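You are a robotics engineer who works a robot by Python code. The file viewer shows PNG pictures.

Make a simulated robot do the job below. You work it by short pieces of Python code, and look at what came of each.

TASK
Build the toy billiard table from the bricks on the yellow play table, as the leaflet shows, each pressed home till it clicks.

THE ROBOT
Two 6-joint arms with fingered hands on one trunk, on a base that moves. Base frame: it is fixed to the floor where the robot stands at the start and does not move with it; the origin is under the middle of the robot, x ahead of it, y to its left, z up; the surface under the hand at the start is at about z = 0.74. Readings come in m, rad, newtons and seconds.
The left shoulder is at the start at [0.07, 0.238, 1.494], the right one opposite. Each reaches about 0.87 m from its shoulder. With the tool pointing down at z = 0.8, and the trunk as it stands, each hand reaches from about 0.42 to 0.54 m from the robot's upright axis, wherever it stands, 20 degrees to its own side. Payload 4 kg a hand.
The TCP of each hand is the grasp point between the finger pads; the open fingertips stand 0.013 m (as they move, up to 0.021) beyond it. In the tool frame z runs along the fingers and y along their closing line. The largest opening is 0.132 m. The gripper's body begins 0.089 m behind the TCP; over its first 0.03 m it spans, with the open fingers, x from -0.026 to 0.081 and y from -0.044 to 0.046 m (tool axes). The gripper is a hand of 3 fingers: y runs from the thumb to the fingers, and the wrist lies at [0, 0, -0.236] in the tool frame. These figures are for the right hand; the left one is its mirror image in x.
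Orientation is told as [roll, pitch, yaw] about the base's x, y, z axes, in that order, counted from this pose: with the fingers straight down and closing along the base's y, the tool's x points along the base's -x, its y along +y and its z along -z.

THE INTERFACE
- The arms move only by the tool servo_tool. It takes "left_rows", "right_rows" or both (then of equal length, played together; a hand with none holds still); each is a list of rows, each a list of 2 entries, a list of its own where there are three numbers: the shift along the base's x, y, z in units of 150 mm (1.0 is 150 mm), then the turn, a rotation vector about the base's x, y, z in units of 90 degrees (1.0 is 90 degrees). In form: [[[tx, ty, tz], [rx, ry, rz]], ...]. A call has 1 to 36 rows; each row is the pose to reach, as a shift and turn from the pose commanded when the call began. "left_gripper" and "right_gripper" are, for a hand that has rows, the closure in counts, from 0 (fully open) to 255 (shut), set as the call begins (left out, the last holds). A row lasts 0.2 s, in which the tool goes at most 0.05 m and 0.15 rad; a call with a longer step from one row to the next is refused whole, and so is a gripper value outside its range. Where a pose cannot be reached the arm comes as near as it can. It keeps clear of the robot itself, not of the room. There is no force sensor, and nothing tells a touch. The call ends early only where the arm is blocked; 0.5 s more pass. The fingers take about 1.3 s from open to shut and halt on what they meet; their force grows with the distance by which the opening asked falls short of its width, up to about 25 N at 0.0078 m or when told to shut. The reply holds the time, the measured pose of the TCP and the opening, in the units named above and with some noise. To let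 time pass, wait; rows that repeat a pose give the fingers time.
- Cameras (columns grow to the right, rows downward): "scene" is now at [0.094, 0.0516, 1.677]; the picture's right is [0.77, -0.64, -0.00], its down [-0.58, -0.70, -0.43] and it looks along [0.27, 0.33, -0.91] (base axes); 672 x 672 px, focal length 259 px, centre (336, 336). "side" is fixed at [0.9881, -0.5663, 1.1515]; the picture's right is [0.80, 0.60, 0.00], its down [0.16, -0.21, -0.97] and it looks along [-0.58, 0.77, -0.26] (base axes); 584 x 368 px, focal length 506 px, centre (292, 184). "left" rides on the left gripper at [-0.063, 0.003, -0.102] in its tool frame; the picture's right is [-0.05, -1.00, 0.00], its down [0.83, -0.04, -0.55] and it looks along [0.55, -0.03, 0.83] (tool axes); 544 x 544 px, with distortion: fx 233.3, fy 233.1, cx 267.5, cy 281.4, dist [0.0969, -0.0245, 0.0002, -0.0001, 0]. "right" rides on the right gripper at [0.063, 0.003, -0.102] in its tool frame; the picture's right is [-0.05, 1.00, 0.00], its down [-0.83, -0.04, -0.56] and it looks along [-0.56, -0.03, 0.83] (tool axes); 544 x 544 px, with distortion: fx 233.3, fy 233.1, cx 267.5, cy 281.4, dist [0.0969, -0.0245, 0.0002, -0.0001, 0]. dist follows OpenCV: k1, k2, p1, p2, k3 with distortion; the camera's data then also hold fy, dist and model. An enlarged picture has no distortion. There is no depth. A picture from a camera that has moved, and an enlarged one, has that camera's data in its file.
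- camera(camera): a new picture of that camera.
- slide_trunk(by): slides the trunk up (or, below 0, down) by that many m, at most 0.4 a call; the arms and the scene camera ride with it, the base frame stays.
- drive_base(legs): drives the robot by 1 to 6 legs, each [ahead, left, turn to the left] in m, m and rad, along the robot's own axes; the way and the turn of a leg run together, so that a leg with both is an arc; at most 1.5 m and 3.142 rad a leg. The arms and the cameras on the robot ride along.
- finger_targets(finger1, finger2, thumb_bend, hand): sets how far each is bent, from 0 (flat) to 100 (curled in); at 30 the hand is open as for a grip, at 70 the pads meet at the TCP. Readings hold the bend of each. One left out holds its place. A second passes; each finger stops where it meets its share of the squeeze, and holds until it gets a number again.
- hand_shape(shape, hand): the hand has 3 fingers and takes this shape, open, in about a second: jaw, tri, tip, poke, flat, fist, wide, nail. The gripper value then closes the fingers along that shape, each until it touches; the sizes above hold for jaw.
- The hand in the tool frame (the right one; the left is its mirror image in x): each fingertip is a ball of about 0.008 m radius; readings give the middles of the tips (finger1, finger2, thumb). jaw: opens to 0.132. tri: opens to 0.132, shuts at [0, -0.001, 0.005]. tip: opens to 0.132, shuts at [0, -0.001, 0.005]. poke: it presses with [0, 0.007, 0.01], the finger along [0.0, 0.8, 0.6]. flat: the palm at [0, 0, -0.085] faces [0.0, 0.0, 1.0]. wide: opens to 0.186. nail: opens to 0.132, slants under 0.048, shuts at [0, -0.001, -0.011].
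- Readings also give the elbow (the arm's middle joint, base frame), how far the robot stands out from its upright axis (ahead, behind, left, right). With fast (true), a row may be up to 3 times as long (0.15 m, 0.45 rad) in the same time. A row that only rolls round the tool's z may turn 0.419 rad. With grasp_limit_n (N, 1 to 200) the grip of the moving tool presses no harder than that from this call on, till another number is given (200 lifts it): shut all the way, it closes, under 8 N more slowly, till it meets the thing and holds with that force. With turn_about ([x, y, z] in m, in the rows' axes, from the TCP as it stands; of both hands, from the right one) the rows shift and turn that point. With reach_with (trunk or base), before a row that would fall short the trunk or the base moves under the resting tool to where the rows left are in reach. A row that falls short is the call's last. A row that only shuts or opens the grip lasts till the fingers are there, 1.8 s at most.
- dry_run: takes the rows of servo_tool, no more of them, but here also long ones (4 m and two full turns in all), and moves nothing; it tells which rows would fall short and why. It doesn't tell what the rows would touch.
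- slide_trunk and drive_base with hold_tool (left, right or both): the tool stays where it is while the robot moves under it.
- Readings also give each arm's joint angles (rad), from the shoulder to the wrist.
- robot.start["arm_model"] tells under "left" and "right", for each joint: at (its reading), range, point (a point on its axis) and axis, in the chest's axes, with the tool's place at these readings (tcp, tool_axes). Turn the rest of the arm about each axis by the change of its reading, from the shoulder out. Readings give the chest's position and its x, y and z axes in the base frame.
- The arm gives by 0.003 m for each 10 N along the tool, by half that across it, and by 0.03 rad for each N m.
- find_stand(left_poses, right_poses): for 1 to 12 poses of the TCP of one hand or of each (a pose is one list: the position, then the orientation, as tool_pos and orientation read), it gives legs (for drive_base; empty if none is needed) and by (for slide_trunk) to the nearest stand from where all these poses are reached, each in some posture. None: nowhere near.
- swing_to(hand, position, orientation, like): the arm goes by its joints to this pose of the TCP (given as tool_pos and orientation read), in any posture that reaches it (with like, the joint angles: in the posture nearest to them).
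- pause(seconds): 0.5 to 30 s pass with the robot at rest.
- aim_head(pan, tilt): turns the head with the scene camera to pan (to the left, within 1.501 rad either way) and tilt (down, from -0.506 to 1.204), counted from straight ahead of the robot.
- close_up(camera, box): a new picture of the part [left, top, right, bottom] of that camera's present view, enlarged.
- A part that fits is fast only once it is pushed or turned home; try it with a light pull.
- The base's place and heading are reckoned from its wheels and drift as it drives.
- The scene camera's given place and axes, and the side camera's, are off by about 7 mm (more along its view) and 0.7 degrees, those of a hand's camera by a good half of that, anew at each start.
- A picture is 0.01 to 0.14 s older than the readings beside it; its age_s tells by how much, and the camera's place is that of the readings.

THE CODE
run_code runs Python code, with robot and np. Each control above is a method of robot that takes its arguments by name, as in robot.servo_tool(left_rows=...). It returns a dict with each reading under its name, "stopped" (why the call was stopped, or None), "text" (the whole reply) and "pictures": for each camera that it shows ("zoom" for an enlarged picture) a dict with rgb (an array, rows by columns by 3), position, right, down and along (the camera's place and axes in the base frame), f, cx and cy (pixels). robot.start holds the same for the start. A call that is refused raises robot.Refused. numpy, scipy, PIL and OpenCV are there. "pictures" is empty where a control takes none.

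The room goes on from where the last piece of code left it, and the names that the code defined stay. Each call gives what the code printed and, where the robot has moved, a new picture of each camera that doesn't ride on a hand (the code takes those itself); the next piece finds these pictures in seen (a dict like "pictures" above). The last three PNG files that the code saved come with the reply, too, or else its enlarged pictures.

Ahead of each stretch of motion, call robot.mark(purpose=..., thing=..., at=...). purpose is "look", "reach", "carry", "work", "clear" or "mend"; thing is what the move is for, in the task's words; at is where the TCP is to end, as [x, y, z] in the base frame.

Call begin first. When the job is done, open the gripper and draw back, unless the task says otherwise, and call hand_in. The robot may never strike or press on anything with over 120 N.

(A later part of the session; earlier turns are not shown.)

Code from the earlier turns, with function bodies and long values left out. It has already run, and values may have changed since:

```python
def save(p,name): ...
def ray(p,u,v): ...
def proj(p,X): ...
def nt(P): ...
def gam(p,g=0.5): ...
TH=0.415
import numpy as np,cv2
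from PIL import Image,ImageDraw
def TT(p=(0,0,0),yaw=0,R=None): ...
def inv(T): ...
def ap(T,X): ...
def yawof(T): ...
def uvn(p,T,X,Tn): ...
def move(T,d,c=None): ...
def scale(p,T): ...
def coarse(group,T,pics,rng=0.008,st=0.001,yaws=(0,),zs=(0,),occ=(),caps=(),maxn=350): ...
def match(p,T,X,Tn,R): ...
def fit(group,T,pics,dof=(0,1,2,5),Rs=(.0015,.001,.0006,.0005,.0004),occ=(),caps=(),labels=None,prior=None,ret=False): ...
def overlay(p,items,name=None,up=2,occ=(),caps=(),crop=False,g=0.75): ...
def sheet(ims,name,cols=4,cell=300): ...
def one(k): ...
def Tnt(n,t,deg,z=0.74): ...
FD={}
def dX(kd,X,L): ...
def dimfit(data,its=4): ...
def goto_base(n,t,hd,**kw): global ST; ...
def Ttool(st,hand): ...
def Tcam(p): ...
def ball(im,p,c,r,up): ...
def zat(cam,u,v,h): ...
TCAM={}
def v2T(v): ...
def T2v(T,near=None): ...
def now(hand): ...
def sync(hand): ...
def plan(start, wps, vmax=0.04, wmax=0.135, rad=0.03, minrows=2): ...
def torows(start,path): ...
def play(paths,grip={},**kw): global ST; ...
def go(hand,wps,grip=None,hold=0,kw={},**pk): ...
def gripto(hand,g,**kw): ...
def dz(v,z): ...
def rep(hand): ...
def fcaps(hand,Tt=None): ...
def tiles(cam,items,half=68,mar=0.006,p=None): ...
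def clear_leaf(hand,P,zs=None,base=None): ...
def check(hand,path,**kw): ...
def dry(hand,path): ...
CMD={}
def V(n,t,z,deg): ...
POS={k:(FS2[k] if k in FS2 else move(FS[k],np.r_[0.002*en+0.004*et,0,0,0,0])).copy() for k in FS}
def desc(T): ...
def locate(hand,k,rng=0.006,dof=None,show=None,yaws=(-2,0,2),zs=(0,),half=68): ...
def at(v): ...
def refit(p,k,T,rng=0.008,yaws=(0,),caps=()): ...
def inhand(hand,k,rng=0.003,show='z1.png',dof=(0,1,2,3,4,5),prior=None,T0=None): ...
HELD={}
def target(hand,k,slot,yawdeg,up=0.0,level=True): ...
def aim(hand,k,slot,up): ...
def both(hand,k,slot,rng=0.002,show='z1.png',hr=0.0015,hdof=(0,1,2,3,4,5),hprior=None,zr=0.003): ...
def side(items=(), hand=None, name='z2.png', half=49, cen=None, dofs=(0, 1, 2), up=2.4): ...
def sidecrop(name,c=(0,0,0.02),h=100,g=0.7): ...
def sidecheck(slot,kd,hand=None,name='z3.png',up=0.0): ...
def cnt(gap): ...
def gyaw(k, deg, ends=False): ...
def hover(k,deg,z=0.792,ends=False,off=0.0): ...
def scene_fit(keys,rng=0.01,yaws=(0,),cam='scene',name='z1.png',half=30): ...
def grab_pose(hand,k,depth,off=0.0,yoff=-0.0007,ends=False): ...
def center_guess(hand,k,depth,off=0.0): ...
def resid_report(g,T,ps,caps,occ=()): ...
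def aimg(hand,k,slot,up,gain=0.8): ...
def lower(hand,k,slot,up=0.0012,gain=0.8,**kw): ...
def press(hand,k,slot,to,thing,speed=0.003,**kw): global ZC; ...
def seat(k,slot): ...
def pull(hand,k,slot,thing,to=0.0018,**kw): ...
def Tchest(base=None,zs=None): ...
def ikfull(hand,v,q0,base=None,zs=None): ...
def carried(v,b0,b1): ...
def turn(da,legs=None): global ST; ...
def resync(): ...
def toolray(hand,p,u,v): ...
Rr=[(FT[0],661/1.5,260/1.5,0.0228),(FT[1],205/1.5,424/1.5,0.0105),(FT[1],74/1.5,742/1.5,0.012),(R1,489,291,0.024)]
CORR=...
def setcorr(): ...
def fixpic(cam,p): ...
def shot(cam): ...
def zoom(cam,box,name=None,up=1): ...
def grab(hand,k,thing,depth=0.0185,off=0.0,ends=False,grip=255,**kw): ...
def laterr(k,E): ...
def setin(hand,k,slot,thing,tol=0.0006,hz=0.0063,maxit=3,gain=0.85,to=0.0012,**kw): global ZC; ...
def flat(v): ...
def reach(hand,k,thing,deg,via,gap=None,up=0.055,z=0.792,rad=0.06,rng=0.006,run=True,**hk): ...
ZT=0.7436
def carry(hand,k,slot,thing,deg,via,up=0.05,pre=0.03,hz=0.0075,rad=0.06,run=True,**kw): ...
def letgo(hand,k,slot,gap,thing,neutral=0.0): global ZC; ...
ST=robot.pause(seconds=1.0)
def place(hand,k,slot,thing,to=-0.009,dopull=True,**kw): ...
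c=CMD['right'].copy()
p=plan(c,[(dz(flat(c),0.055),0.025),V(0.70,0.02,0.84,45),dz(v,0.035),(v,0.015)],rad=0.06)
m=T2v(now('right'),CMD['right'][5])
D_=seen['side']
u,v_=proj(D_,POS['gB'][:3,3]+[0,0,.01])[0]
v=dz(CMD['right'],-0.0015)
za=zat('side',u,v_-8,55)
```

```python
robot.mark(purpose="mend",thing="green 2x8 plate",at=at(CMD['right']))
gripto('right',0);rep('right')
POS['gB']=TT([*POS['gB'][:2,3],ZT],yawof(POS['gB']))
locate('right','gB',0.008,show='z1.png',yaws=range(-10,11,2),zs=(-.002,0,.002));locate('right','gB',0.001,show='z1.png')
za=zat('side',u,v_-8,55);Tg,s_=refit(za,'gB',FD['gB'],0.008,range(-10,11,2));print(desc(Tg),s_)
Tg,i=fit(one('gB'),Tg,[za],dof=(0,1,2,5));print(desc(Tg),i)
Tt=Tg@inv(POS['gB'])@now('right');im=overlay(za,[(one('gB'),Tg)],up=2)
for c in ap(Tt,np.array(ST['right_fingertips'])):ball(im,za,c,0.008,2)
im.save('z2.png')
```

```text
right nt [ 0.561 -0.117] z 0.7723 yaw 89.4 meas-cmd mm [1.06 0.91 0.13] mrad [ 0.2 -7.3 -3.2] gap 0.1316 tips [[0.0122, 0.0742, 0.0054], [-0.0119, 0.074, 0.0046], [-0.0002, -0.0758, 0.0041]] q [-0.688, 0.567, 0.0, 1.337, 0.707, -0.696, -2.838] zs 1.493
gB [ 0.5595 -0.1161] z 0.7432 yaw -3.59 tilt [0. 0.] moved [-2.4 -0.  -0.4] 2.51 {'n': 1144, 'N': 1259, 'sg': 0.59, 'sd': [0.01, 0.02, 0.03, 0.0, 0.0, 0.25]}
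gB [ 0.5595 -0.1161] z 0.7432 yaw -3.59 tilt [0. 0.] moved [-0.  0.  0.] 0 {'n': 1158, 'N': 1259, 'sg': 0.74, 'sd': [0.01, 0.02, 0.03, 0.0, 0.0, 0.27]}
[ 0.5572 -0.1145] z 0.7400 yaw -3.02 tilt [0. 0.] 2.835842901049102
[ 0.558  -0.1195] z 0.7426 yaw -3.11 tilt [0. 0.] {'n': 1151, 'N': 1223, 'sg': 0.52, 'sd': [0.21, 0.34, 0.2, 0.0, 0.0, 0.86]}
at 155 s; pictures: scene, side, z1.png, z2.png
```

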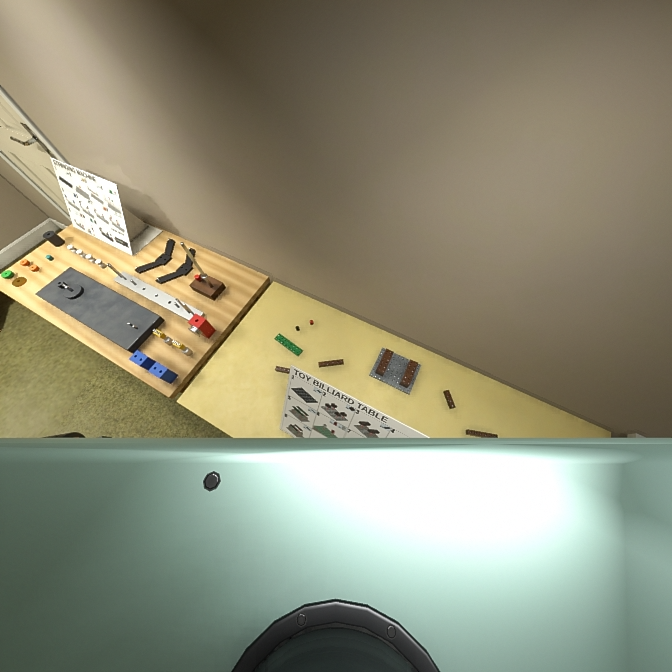

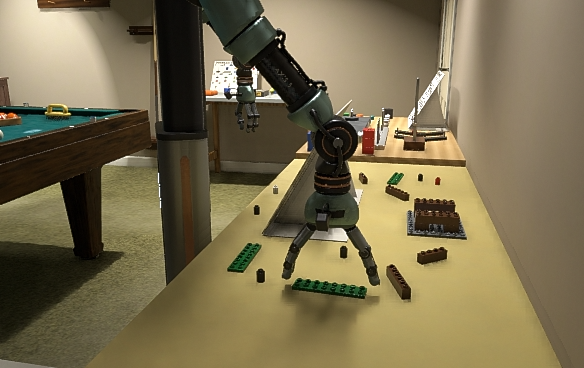

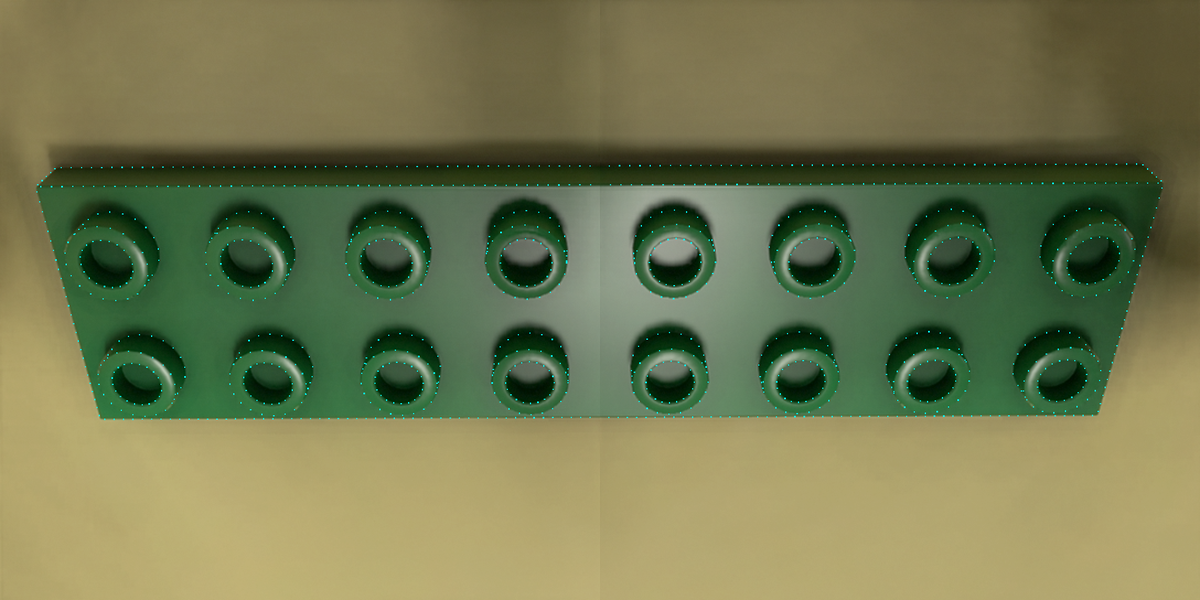

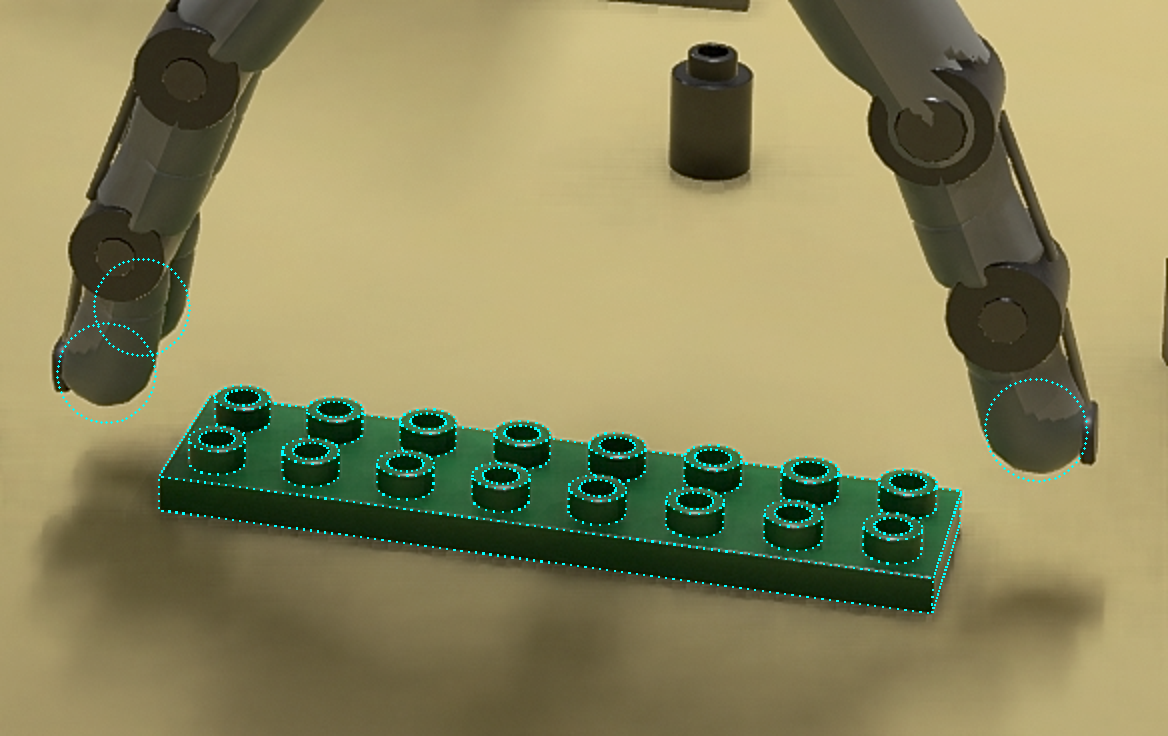

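```python
Tn=now('right');ph=tiles('right',[(one('gB'),POS['gB'])],half=60);caps=fcaps('right')
Tg_h,i=fit(one('gB'),POS['gB'],ph,dof=range(6),caps=caps);Tg_s,i2=fit(one('gB'),Tg,[za],dof=range(6),prior=[1,1,1,.005,.005,1]);print(desc(Tg_h),desc(Tg_s),i2)
A=inv(Tn)@Tg_h@inv(Tg_s)   # side-camera world -> tool frame
for nm,(us,vs),(p,uh,vh,x) in zip(['finger dist','thumb dist','thumb prox','finger prox'],[(115,256),(1002,321),(932,130),(185,79)],Rr):
    o1,d1=ray(za,(us+.5)/2-.5,(vs+.5)/2-.5);o1=ap(A,o1);d1=A[:3,:3]@d1
    o_,d=ray(p,uh,vh);d2=TCAM['right'][:3,:3]@(Tcam(p)[:3,:3].T@d);o2=TCAM['right'][:3,3]
    M1=np.eye(3)-np.outer(d1,d1);M2=np.eye(3)-np.outer(d2,d2);P=np.linalg.solve(M1+M2,M1@o1+M2@o2);print(nm,(P*1e3).round(1),'miss',round(np.linalg.norm(M1@(P-o1))*2e3,2),'assumed x',x)
```

```text
[ 0.5595 -0.1161] z 0.7433 yaw -3.55 tilt [1.6 2.2] [ 0.5579 -0.1193] z 0.7425 yaw -3.13 tilt [-0.5 -5.3] {'n': 1151, 'N': 1223, 'sg': 0.5, 'sd': [0.27, 0.43, 0.25, 1.51, 1.27, 2.23]}
finger dist [ 23.2  69.8 -20.9] miss 0.81 assumed x 0.0228
thumb dist [ 12.9 -70.5 -20.7] miss 0.55 assumed x 0.0105
thumb prox [ 13.6 -58.1 -51.4] miss 0.97 assumed x 0.012
finger prox [ 23.3  57.9 -51.9] miss 2.63 assumed x 0.024
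at 155 s; pictures: 862_zoom.png, 863_zoom.png, 864_zoom.png
```

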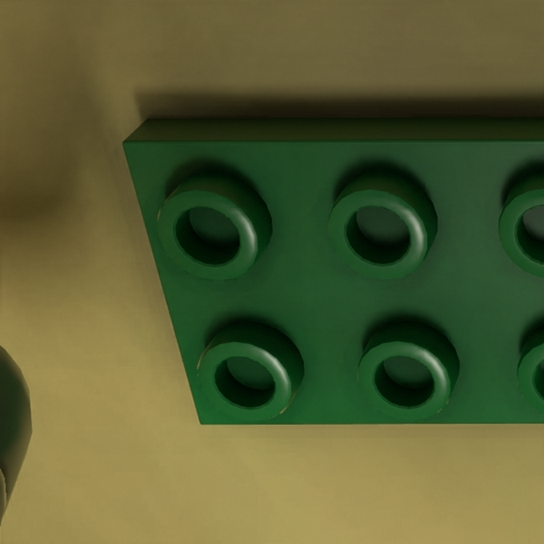

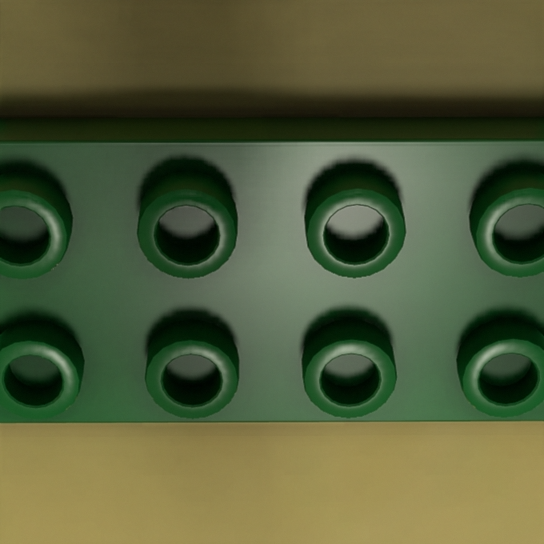

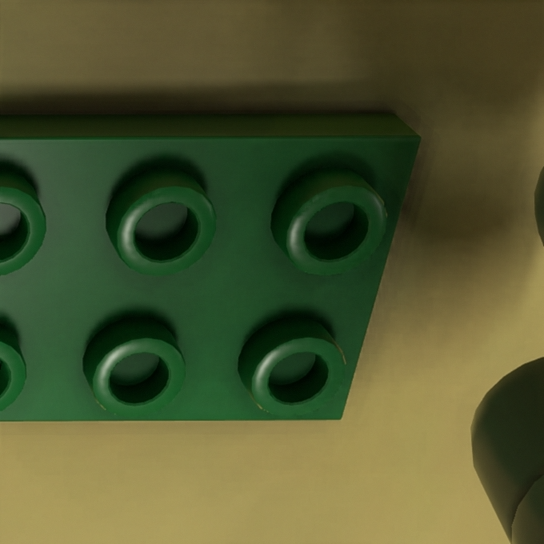

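```python
v=grab_pose('right','gB',0.0050,off=0.0012,yoff=-0.0012,ends=True);m=T2v(now('right'),CMD['right'][5]);v[3:5]=CMD['right'][3:5]-m[3:5]
robot.mark(purpose="mend",thing="green 2x8 plate",at=at(v))
go('right',[(dz(v,0.016),0.008),(v,0.005)],rad=0.004,hold=1);rep('right')
inhand('right','gB',T0=POS['gB'],rng=0.003,show=None)
def sidepic(name,u,v,h=55):
    za=zat('side',u,v,h);gam(za,.7).resize((1168,736),Image.BICUBIC).save(name);return za
za=sidepic('z1.png',u,v_)
```

```text
right nt [ 0.559 -0.115] z 0.7501 yaw 86.5 meas-cmd mm [1.99 0.75 2.01] mrad [ 2.7 -1.4 -1.1] gap 0.1315 tips [[0.0126, 0.0751, 0.0053], [-0.012, 0.075, 0.0049], [-0.0002, -0.0758, 0.0041]] q [-0.614, 0.511, 0.0, 1.218, 0.695, -0.67, -2.859] zs 1.4954
in hand gB pos mm [ 0.64 -1.06  6.88] up in tool mrad [4.6 2.3] yaw -90.05 2.68 {'n': 1192, 'N': 1255, 'sg': 0.74, 'sd': [0.01, 0.02, 0.02, 0.97, 0.59, 0.35]} | world [ 0.5601 -0.1161] z 0.7432 yaw -3.51 tilt [0.3 1.3]
at 157 s; pictures: scene, side, z1.png
```

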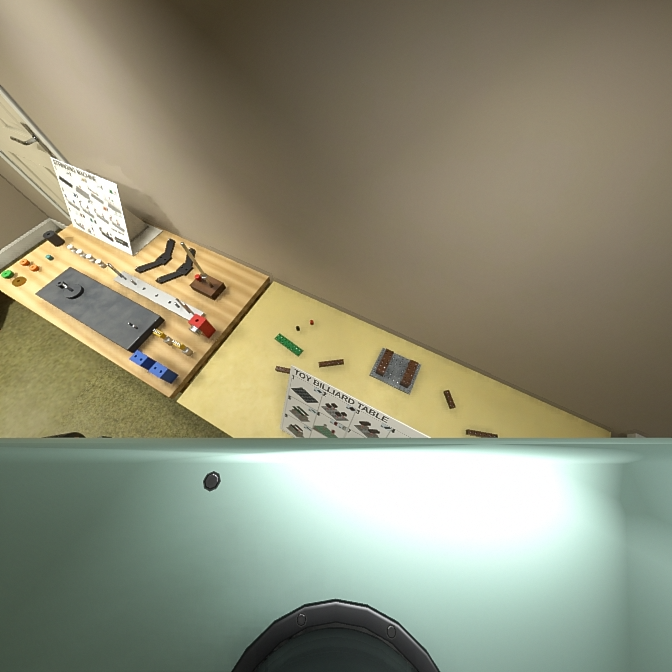

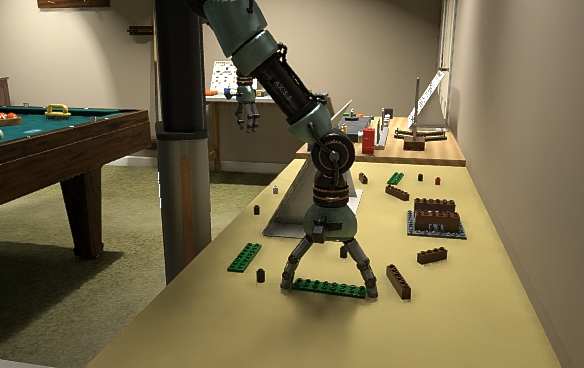

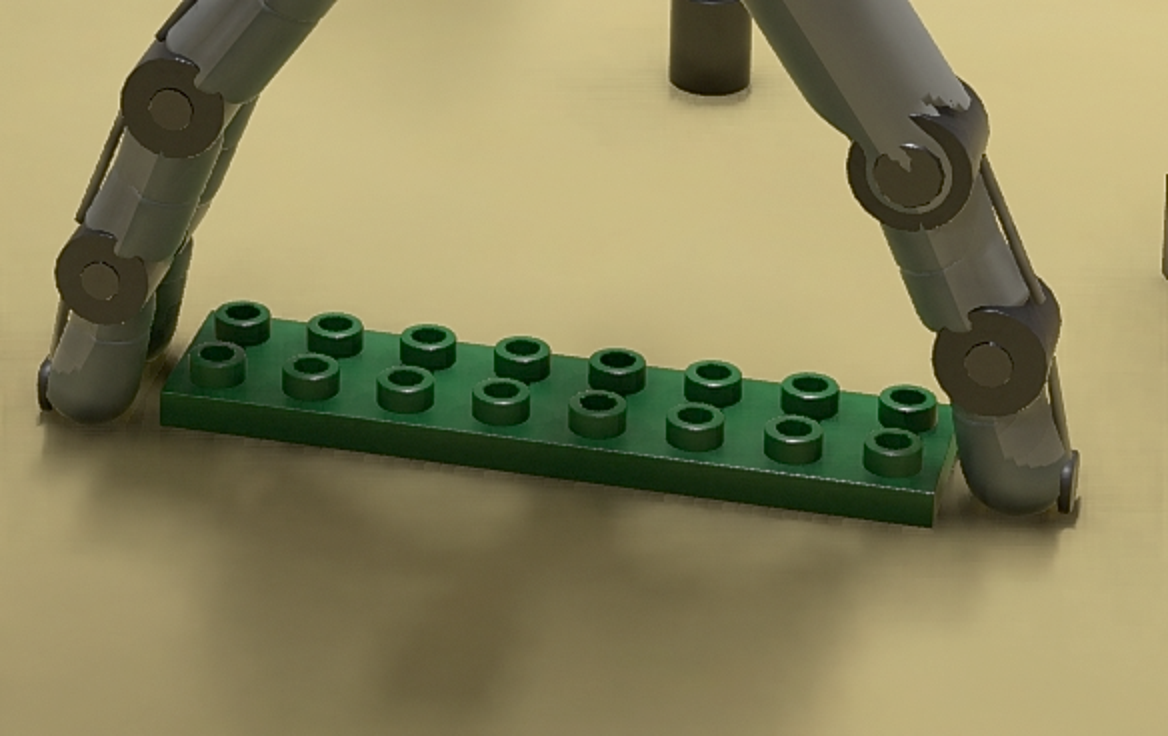

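```python
gripto('right',255,grasp_limit_n=6);rep('right')
inhand('right','gB',rng=0.002,show=None);za=sidepic('z1.png',u,v_)
v=dz(CMD['right'],0.007)
robot.mark(purpose="carry",thing="green 2x8 plate",at=at(v))
go('right',[(v,0.005)]);rep('right')
inhand('right','gB',rng=0.002,show=None);za=sidepic('z2.png',u,v_)
```

```text
right nt [ 0.559 -0.115] z 0.7500 yaw 86.5 meas-cmd mm [1.67 0.65 1.91] mrad [ 2.8 -1.4 -1. ] gap 0.1223 tips [[0.0122, 0.0725, 0.0036], [-0.0124, 0.0721, 0.0039], [-0.0003, -0.0734, 0.0028]] q [-0.614, 0.511, 0.0, 1.218, 0.695, -0.67, -2.859] zs 1.4953
in hand gB pos mm [ 0.64 -0.78  6.75] up in tool mrad [4.  2.3] yaw -90.04 2.8 {'n': 1198, 'N': 1258, 'sg': 0.79, 'sd': [0.01, 0.02, 0.02, 1.02, 0.63, 0.37]} | world [ 0.5594 -0.116 ] z 0.7433 yaw -3.50 tilt [0.5 1.7]
right nt [ 0.557 -0.116] z 0.7537 yaw 86.5 meas-cmd mm [-0.31 -0.44 -1.43] mrad [-2.7 -0.4 -1.8] gap 0.1185 tips [[0.0118, 0.0674, 0.0045], [-0.0119, 0.0665, 0.0054], [0.0009, -0.0708, 0.0038]] q [-0.639, 0.518, 0.0, 1.255, 0.681, -0.668, -2.829] zs 1.4945
in hand gB pos mm [ 0.81 -3.01 10.23] up in tool mrad [  0.8 -22.9] yaw -89.97 1.41 {'n': 1096, 'N': 1220, 'sg': 0.95, 'sd': [0.01, 0.03, 0.04, 1.45, 1.01, 0.58]} | world [ 0.5595 -0.1166] z 0.7435 yaw -3.49 tilt [20.3  4.8]
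at 159 s; pictures: scene, side, z1.png, z2.png
```

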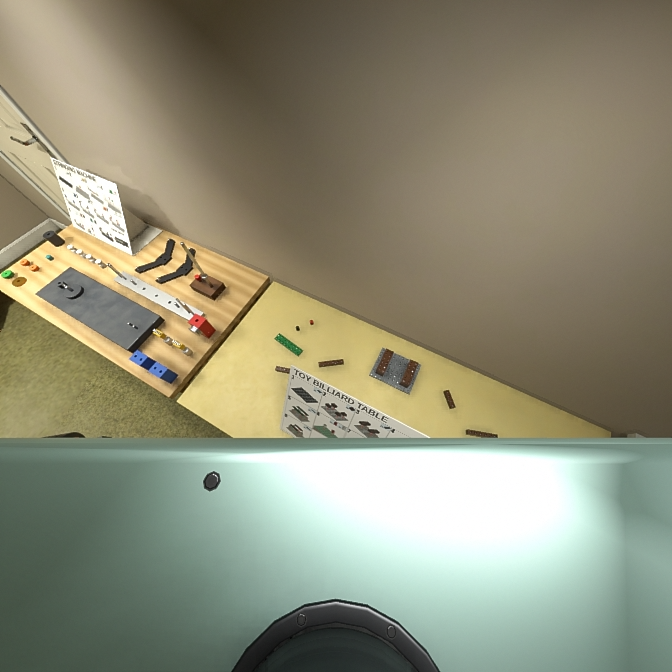

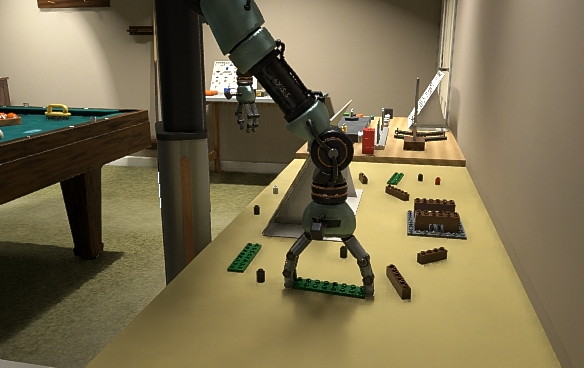

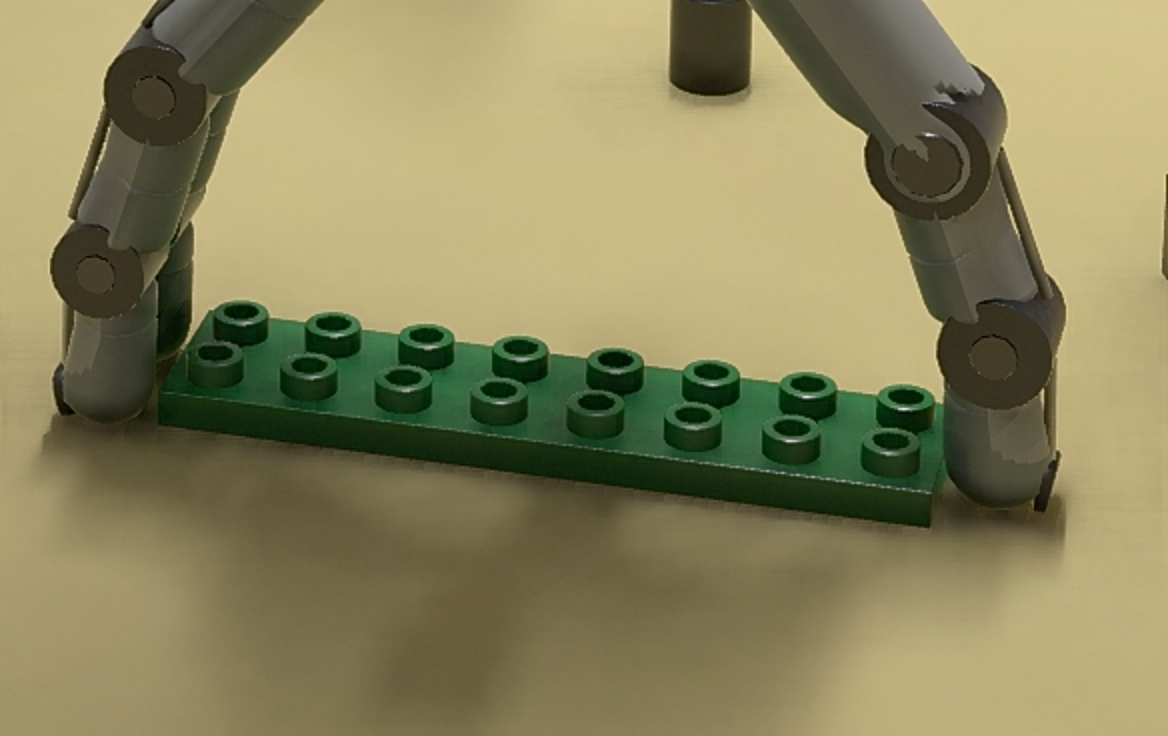

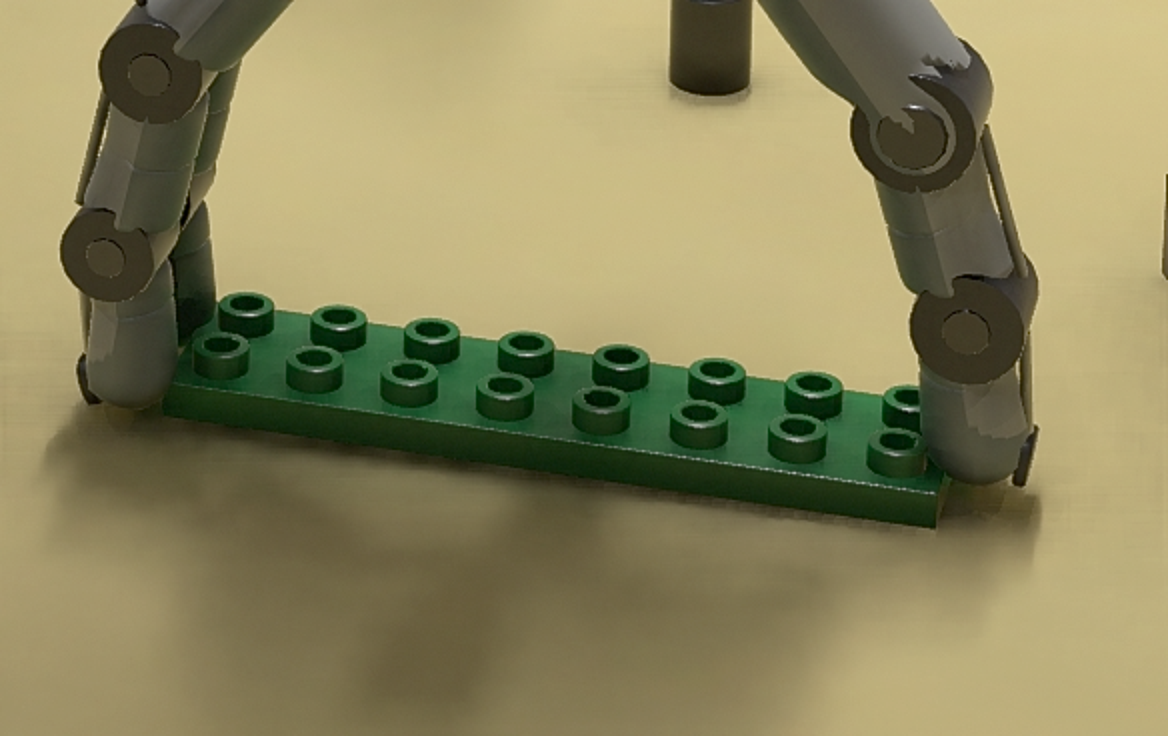

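```python
robot.mark(purpose="mend",thing="green 2x8 plate",at=at(dz(CMD['right'],0.035)))
go('right',[(dz(CMD['right'],-0.002),0.003)],grip=0,kw=dict(grasp_limit_n=200))
go('right',[(dz(flat(CMD['right']),0.035),0.02)])
ST=robot.hand_shape(shape='nail',hand='right');rep('right');print(ST['right_shape'],ST['right_bend'])
locate('right','gB',0.004,show='z1.png',yaws=range(-4,5,2),zs=(-.002,0,.002))
za=sidepic('z2.png',u,v_-20,70)
```

```text
right nt [ 0.556 -0.116] z 0.7870 yaw 86.6 meas-cmd mm [-0.34 -0.88 -1.14] mrad [-3.4 -4.2 -0.5] gap 0.132 tips [[0.0125, 0.0736, 0.0048], [-0.012, 0.0735, 0.0049], [0.0, -0.0749, 0.0042]] q [-0.745, 0.599, 0.0, 1.417, 0.698, -0.695, -2.724] zs 1.4944
nail [30.0, 30.0, 28.0]
gB [ 0.5597 -0.1165] z 0.7433 yaw -3.53 tilt [0. 0.] moved [ 0.4 -0.3  0.1] 2.92 {'n': 1157, 'N': 1257, 'sg': 0.78, 'sd': [0.01, 0.02, 0.04, 0.0, 0.0, 0.29]}
at 163 s; pictures: scene, side, z1.png, z2.png
```

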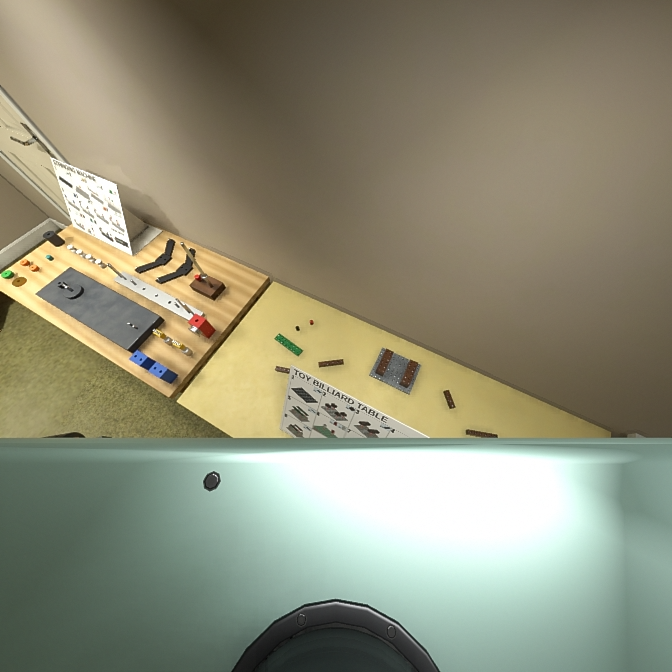

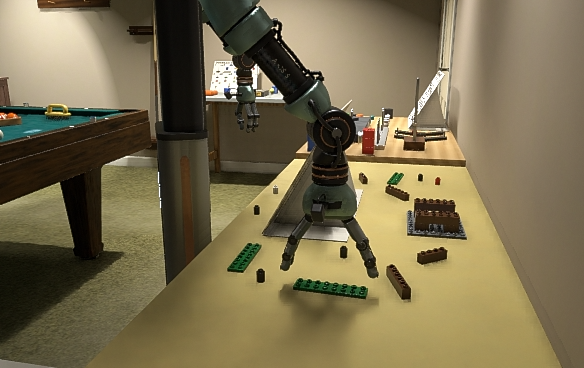

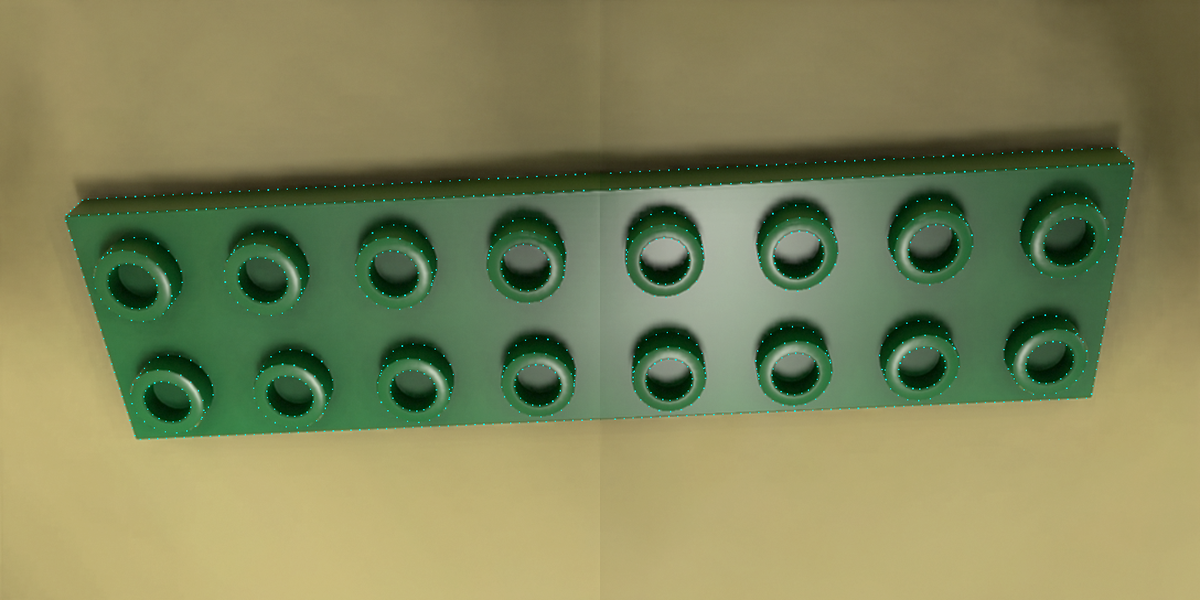

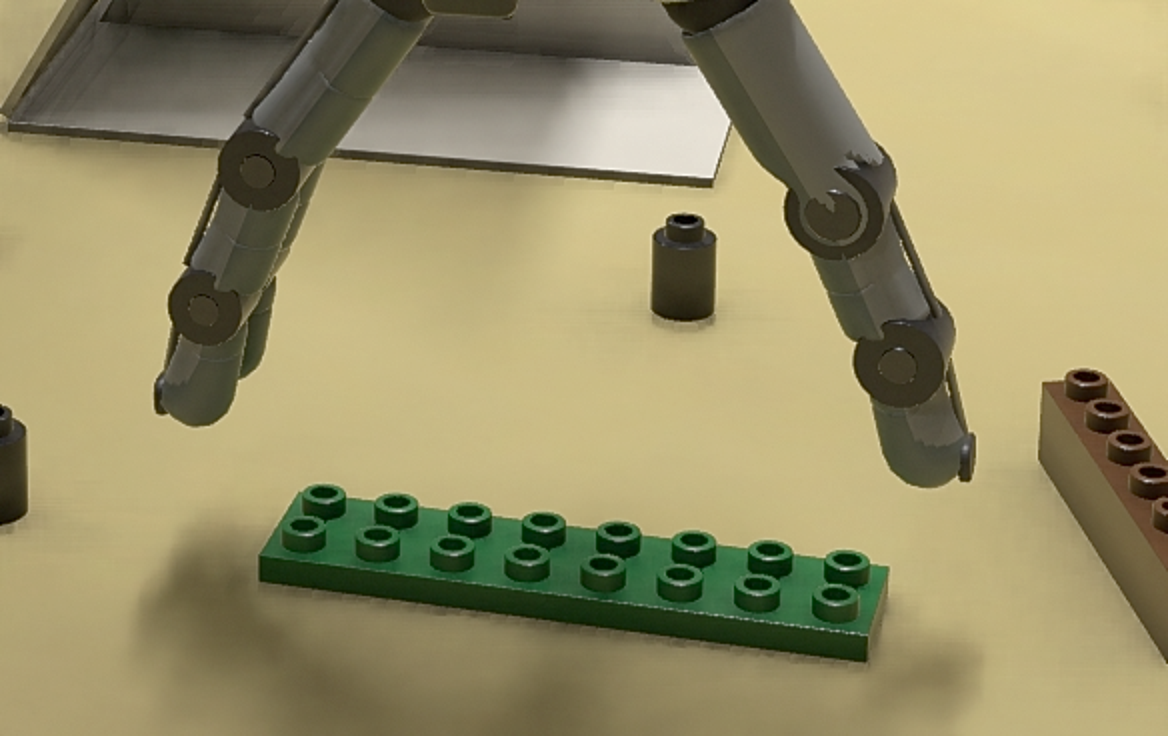

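```python
v=hover('gB',-3,z=0.772)
robot.mark(purpose="reach",thing="green 2x8 plate",at=at(dz(v,-0.025)))
go('right',[v],grip=cnt(0.042),hold=1);rep('right');print(ST['right_bend'])
locate('right','gB',0.003,show='z1.png',zs=(-.002,0,.002))
za=sidepic('z2.png',u,v_-10,55);save(shot('right'),'z3.png')
```

```text
right nt [ 0.562 -0.117] z 0.7716 yaw -3.7 meas-cmd mm [ 2.35  0.86 -0.37] mrad [-1.2 -6.7 -3.1] gap 0.0409 tips [[0.0121, 0.0296, -0.0098], [-0.012, 0.0287, -0.0109], [-0.0002, -0.0313, -0.0124]] q [-0.686, 0.562, 0.0, 1.335, 0.693, -0.689, -1.204] zs 1.4944
[61.0, 61.0, 43.0]
gB [ 0.5592 -0.1139] z 0.7437 yaw -3.46 tilt [0. 0.] moved [-1.5  2.2  0.4] 2.63 {'n': 1089, 'N': 1114, 'sg': 0.65, 'sd': [0.01, 0.01, 0.03, 0.0, 0.0, 0.22]}
at 166 s; pictures: scene, side, z1.png, z2.png, z3.png
```

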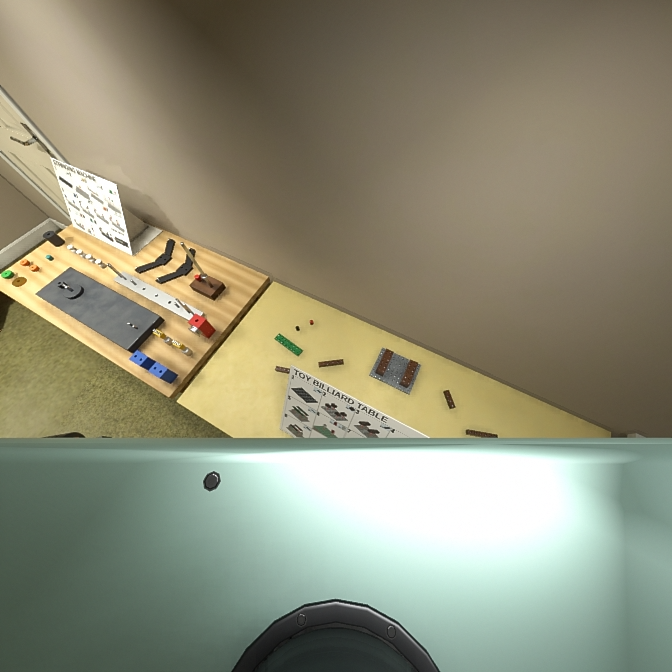

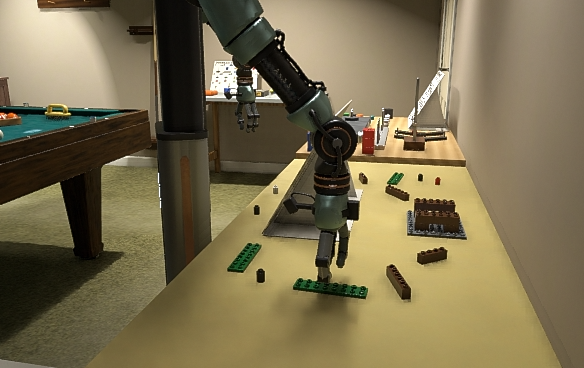

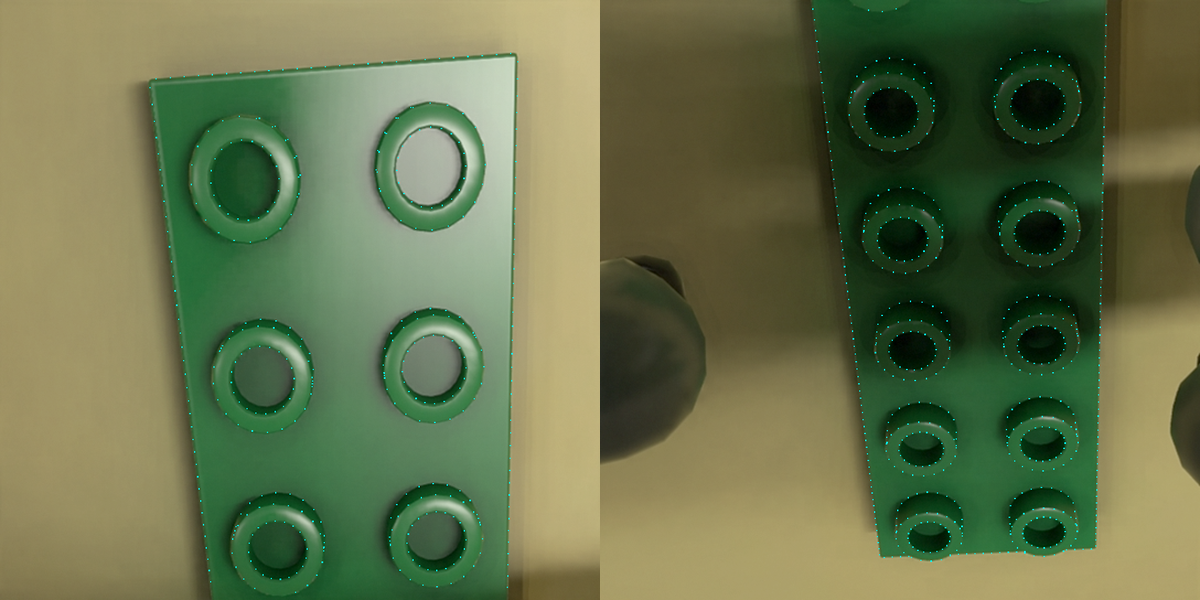

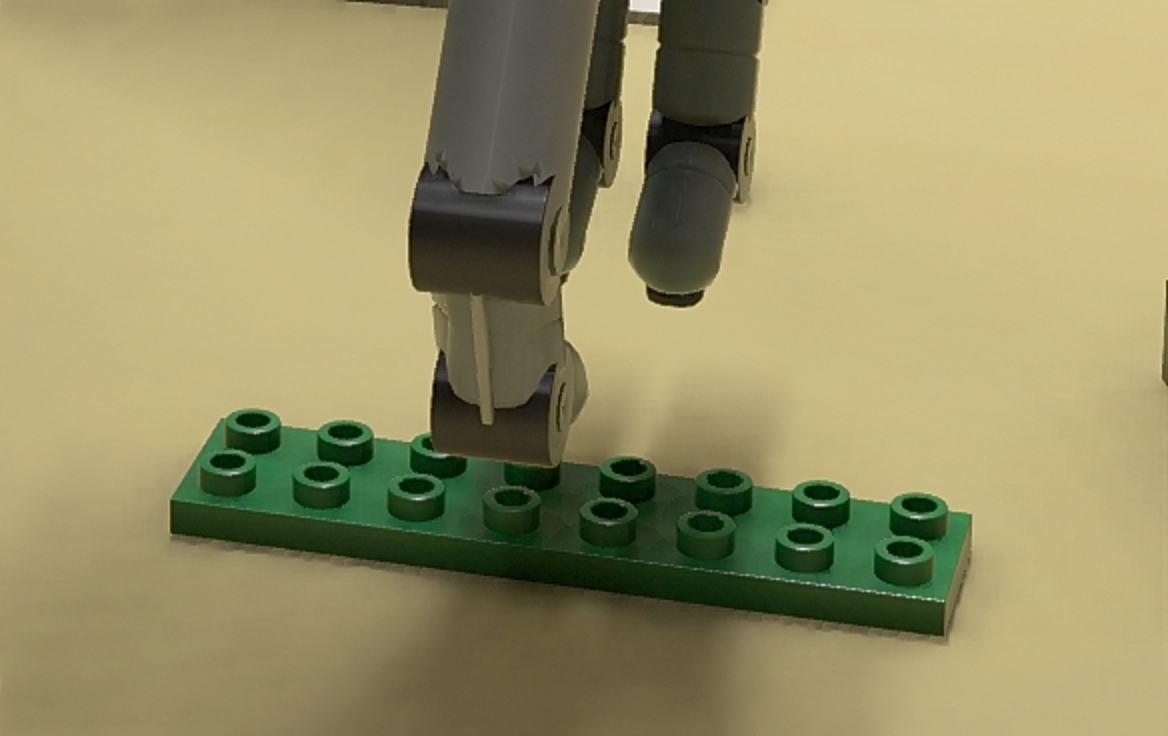

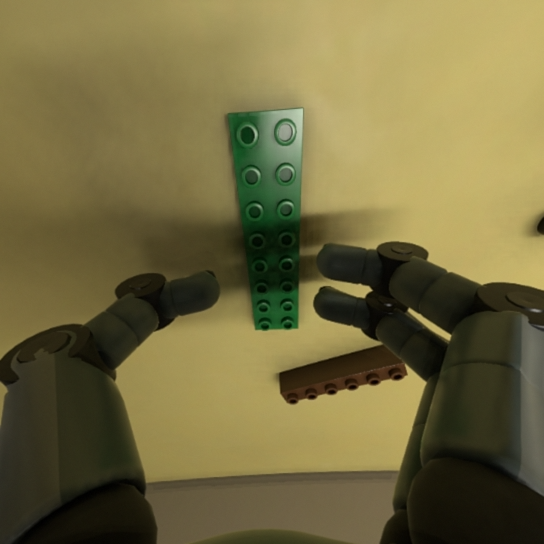

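```python
CORR['right']=(np.array([-0.0013,-0.0005,0]),CORR['right'][1]);setcorr()
locate('right','gB',0.002)
v=grab_pose('right','gB',-0.0105,yoff=-0.001)
robot.mark(purpose="reach",thing="green 2x8 plate",at=at(v))
go('right',[(dz(v,0.018),0.01),(v,0.006)],rad=0.005);rep('right')
inhand('right','gB',T0=POS['gB'],rng=0.003,show=None);za=sidepic('z1.png',u,v_,55)
gripto('right',255,grasp_limit_n=5);rep('right')
inhand('right','gB',rng=0.003,show=None);za=sidepic('z2.png',u,v_,55);save(shot('right'),'z3.png')
```

```text
gB [ 0.5605 -0.1145] z 0.7437 yaw -3.47 tilt [0. 0.] moved [ 1.4 -0.  -0. ] 2.87 {'n': 1086, 'N': 1116, 'sg': 0.63, 'sd': [0.01, 0.01, 0.03, 0.0, 0.0, 0.21]}
right nt [ 0.56  -0.113] z 0.7364 yaw -3.2 meas-cmd mm [1.53 1.59 2.79] mrad [-0.1 -7.3  1.5] gap 0.0423 tips [[0.0122, 0.0289, -0.012], [-0.012, 0.0287, -0.0109], [-0.0002, -0.0313, -0.0124]] q [-0.567, 0.482, 0.0, 1.138, 0.71, -0.637, -1.353] zs 1.4946
in hand gB pos mm [-0.73 -1.17 -7.21] up in tool mrad [-8.4 -0.3] yaw -0.30 2.43 {'n': 1473, 'N': 1494, 'sg': 0.47, 'sd': [0.01, 0.01, 0.01, 0.64, 0.3, 0.09]} | world [ 0.5607 -0.1137] z 0.7436 yaw -3.52 tilt [ 1.1 -0.2]
right nt [ 0.561 -0.112] z 0.7364 yaw -3.2 meas-cmd mm [1.65 2.5  2.86] mrad [ 1.4 -6.9  1.2] gap 0.0345 tips [[0.0116, 0.0236, -0.012], [-0.0128, 0.0242, -0.0103], [-0.0002, -0.0252, -0.0116]] q [-0.567, 0.482, 0.0, 1.138, 0.712, -0.635, -1.354] zs 1.4943
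in hand gB pos mm [-0.3  -1.47 -7.5 ] up in tool mrad [-9.6  2.2] yaw -0.26 2.48 {'n': 1421, 'N': 1439, 'sg': 0.5, 'sd': [0.01, 0.01, 0.01, 0.67, 0.32, 0.1]} | world [ 0.5607 -0.1132] z 0.7439 yaw -3.49 tilt [2.7 0.6]
at 168 s; pictures: scene, side, z1.png, z2.png, z3.png
```

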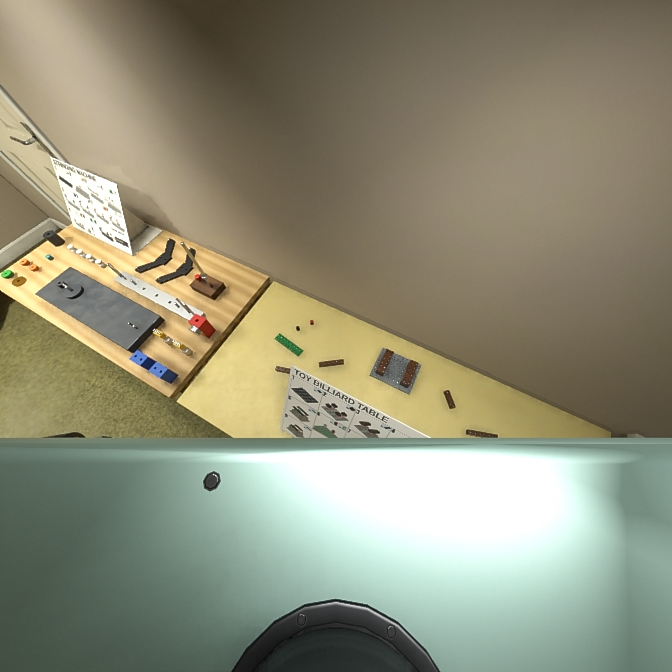

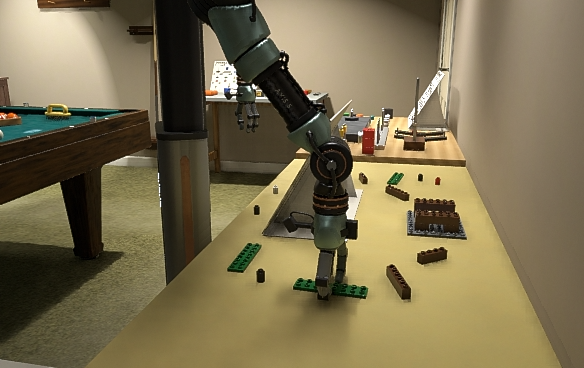

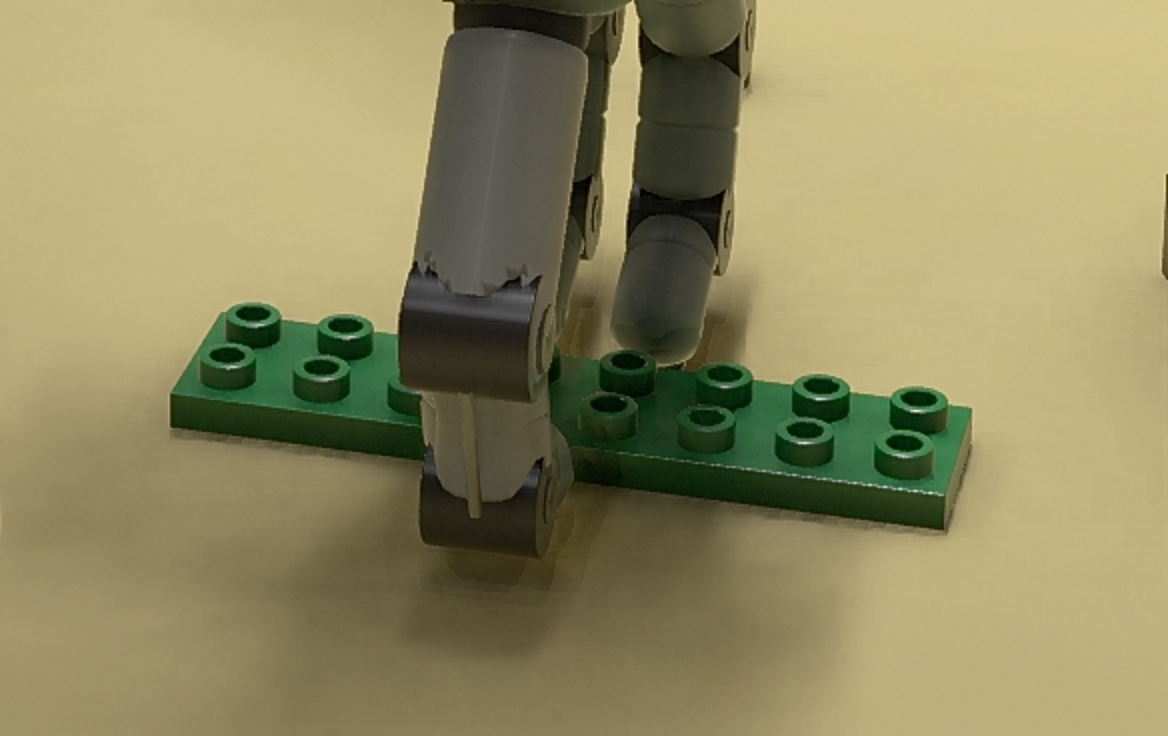

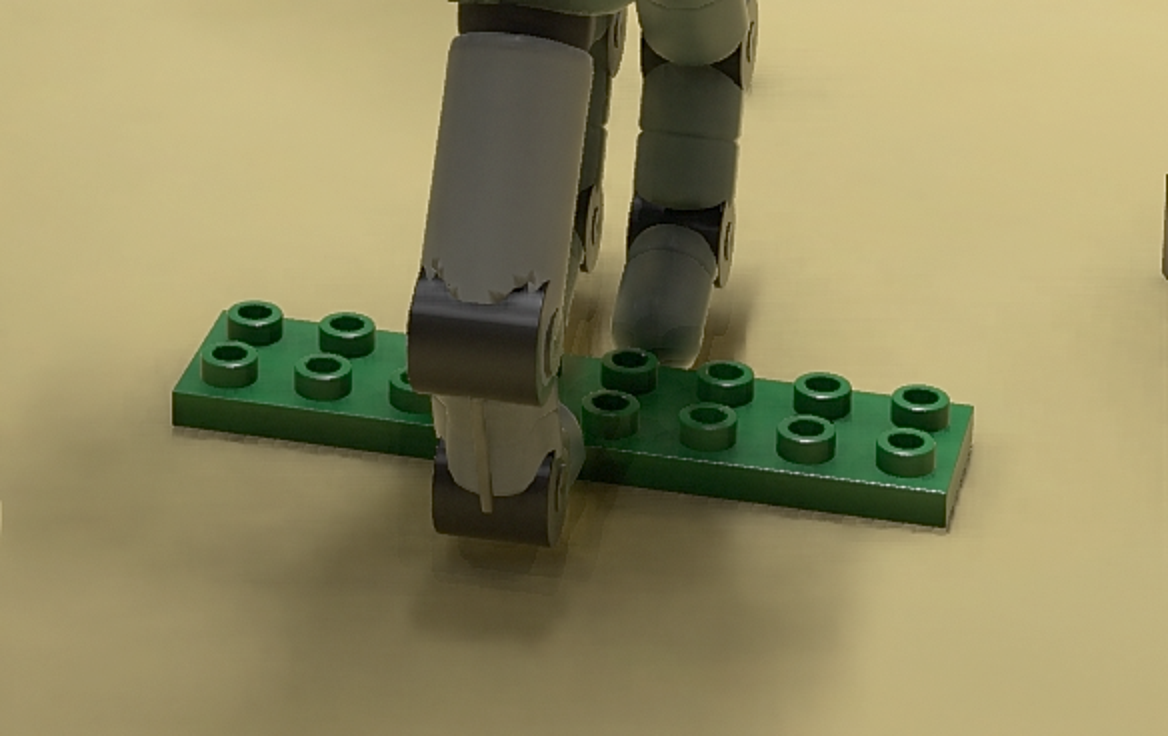

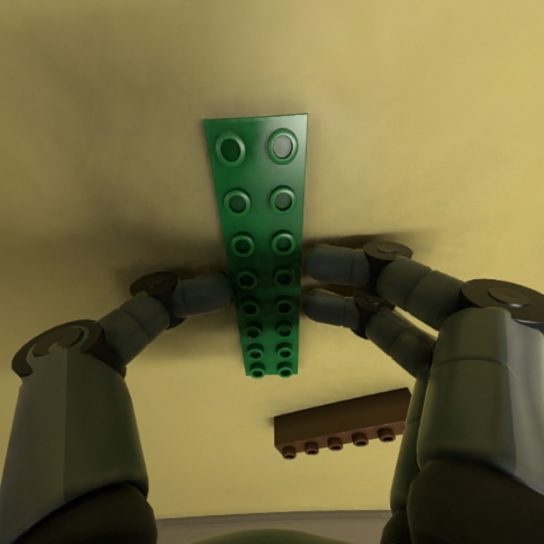

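```python
v=dz(CMD['right'],0.024)
robot.mark(purpose="carry",thing="green 2x8 plate",at=at(v))
go('right',[(v,0.008)]);rep('right')
inhand('right','gB',rng=0.003,show='z1.png');za=sidepic('z2.png',u,v_-8,55);save(shot('right'),'z3.png')
```

```text
right nt [ 0.56  -0.114] z 0.7556 yaw -3.2 meas-cmd mm [ 2.32  0.08 -1.99] mrad [-2.3 -7.4  1.4] gap 0.025 tips [[0.0115, 0.0209, -0.0111], [-0.0119, 0.0204, -0.0104], [0.0012, -0.0228, -0.0122]] q [-0.642, 0.524, 0.0, 1.264, 0.688, -0.67, -1.262] zs 1.494
in hand gB pos mm [-0.24 -2.22 -4.44] up in tool mrad [  -4.4 -106. ] yaw -0.11 1.37 {'n': 1387, 'N': 1413, 'sg': 0.46, 'sd': [0.01, 0.01, 0.01, 0.64, 0.32, 0.09]} | world [ 0.5603 -0.1164] z 0.7600 yaw -3.33 tilt [  -8.8 -103.4]
at 170 s; pictures: scene, side, z1.png, z2.png, z3.png
```

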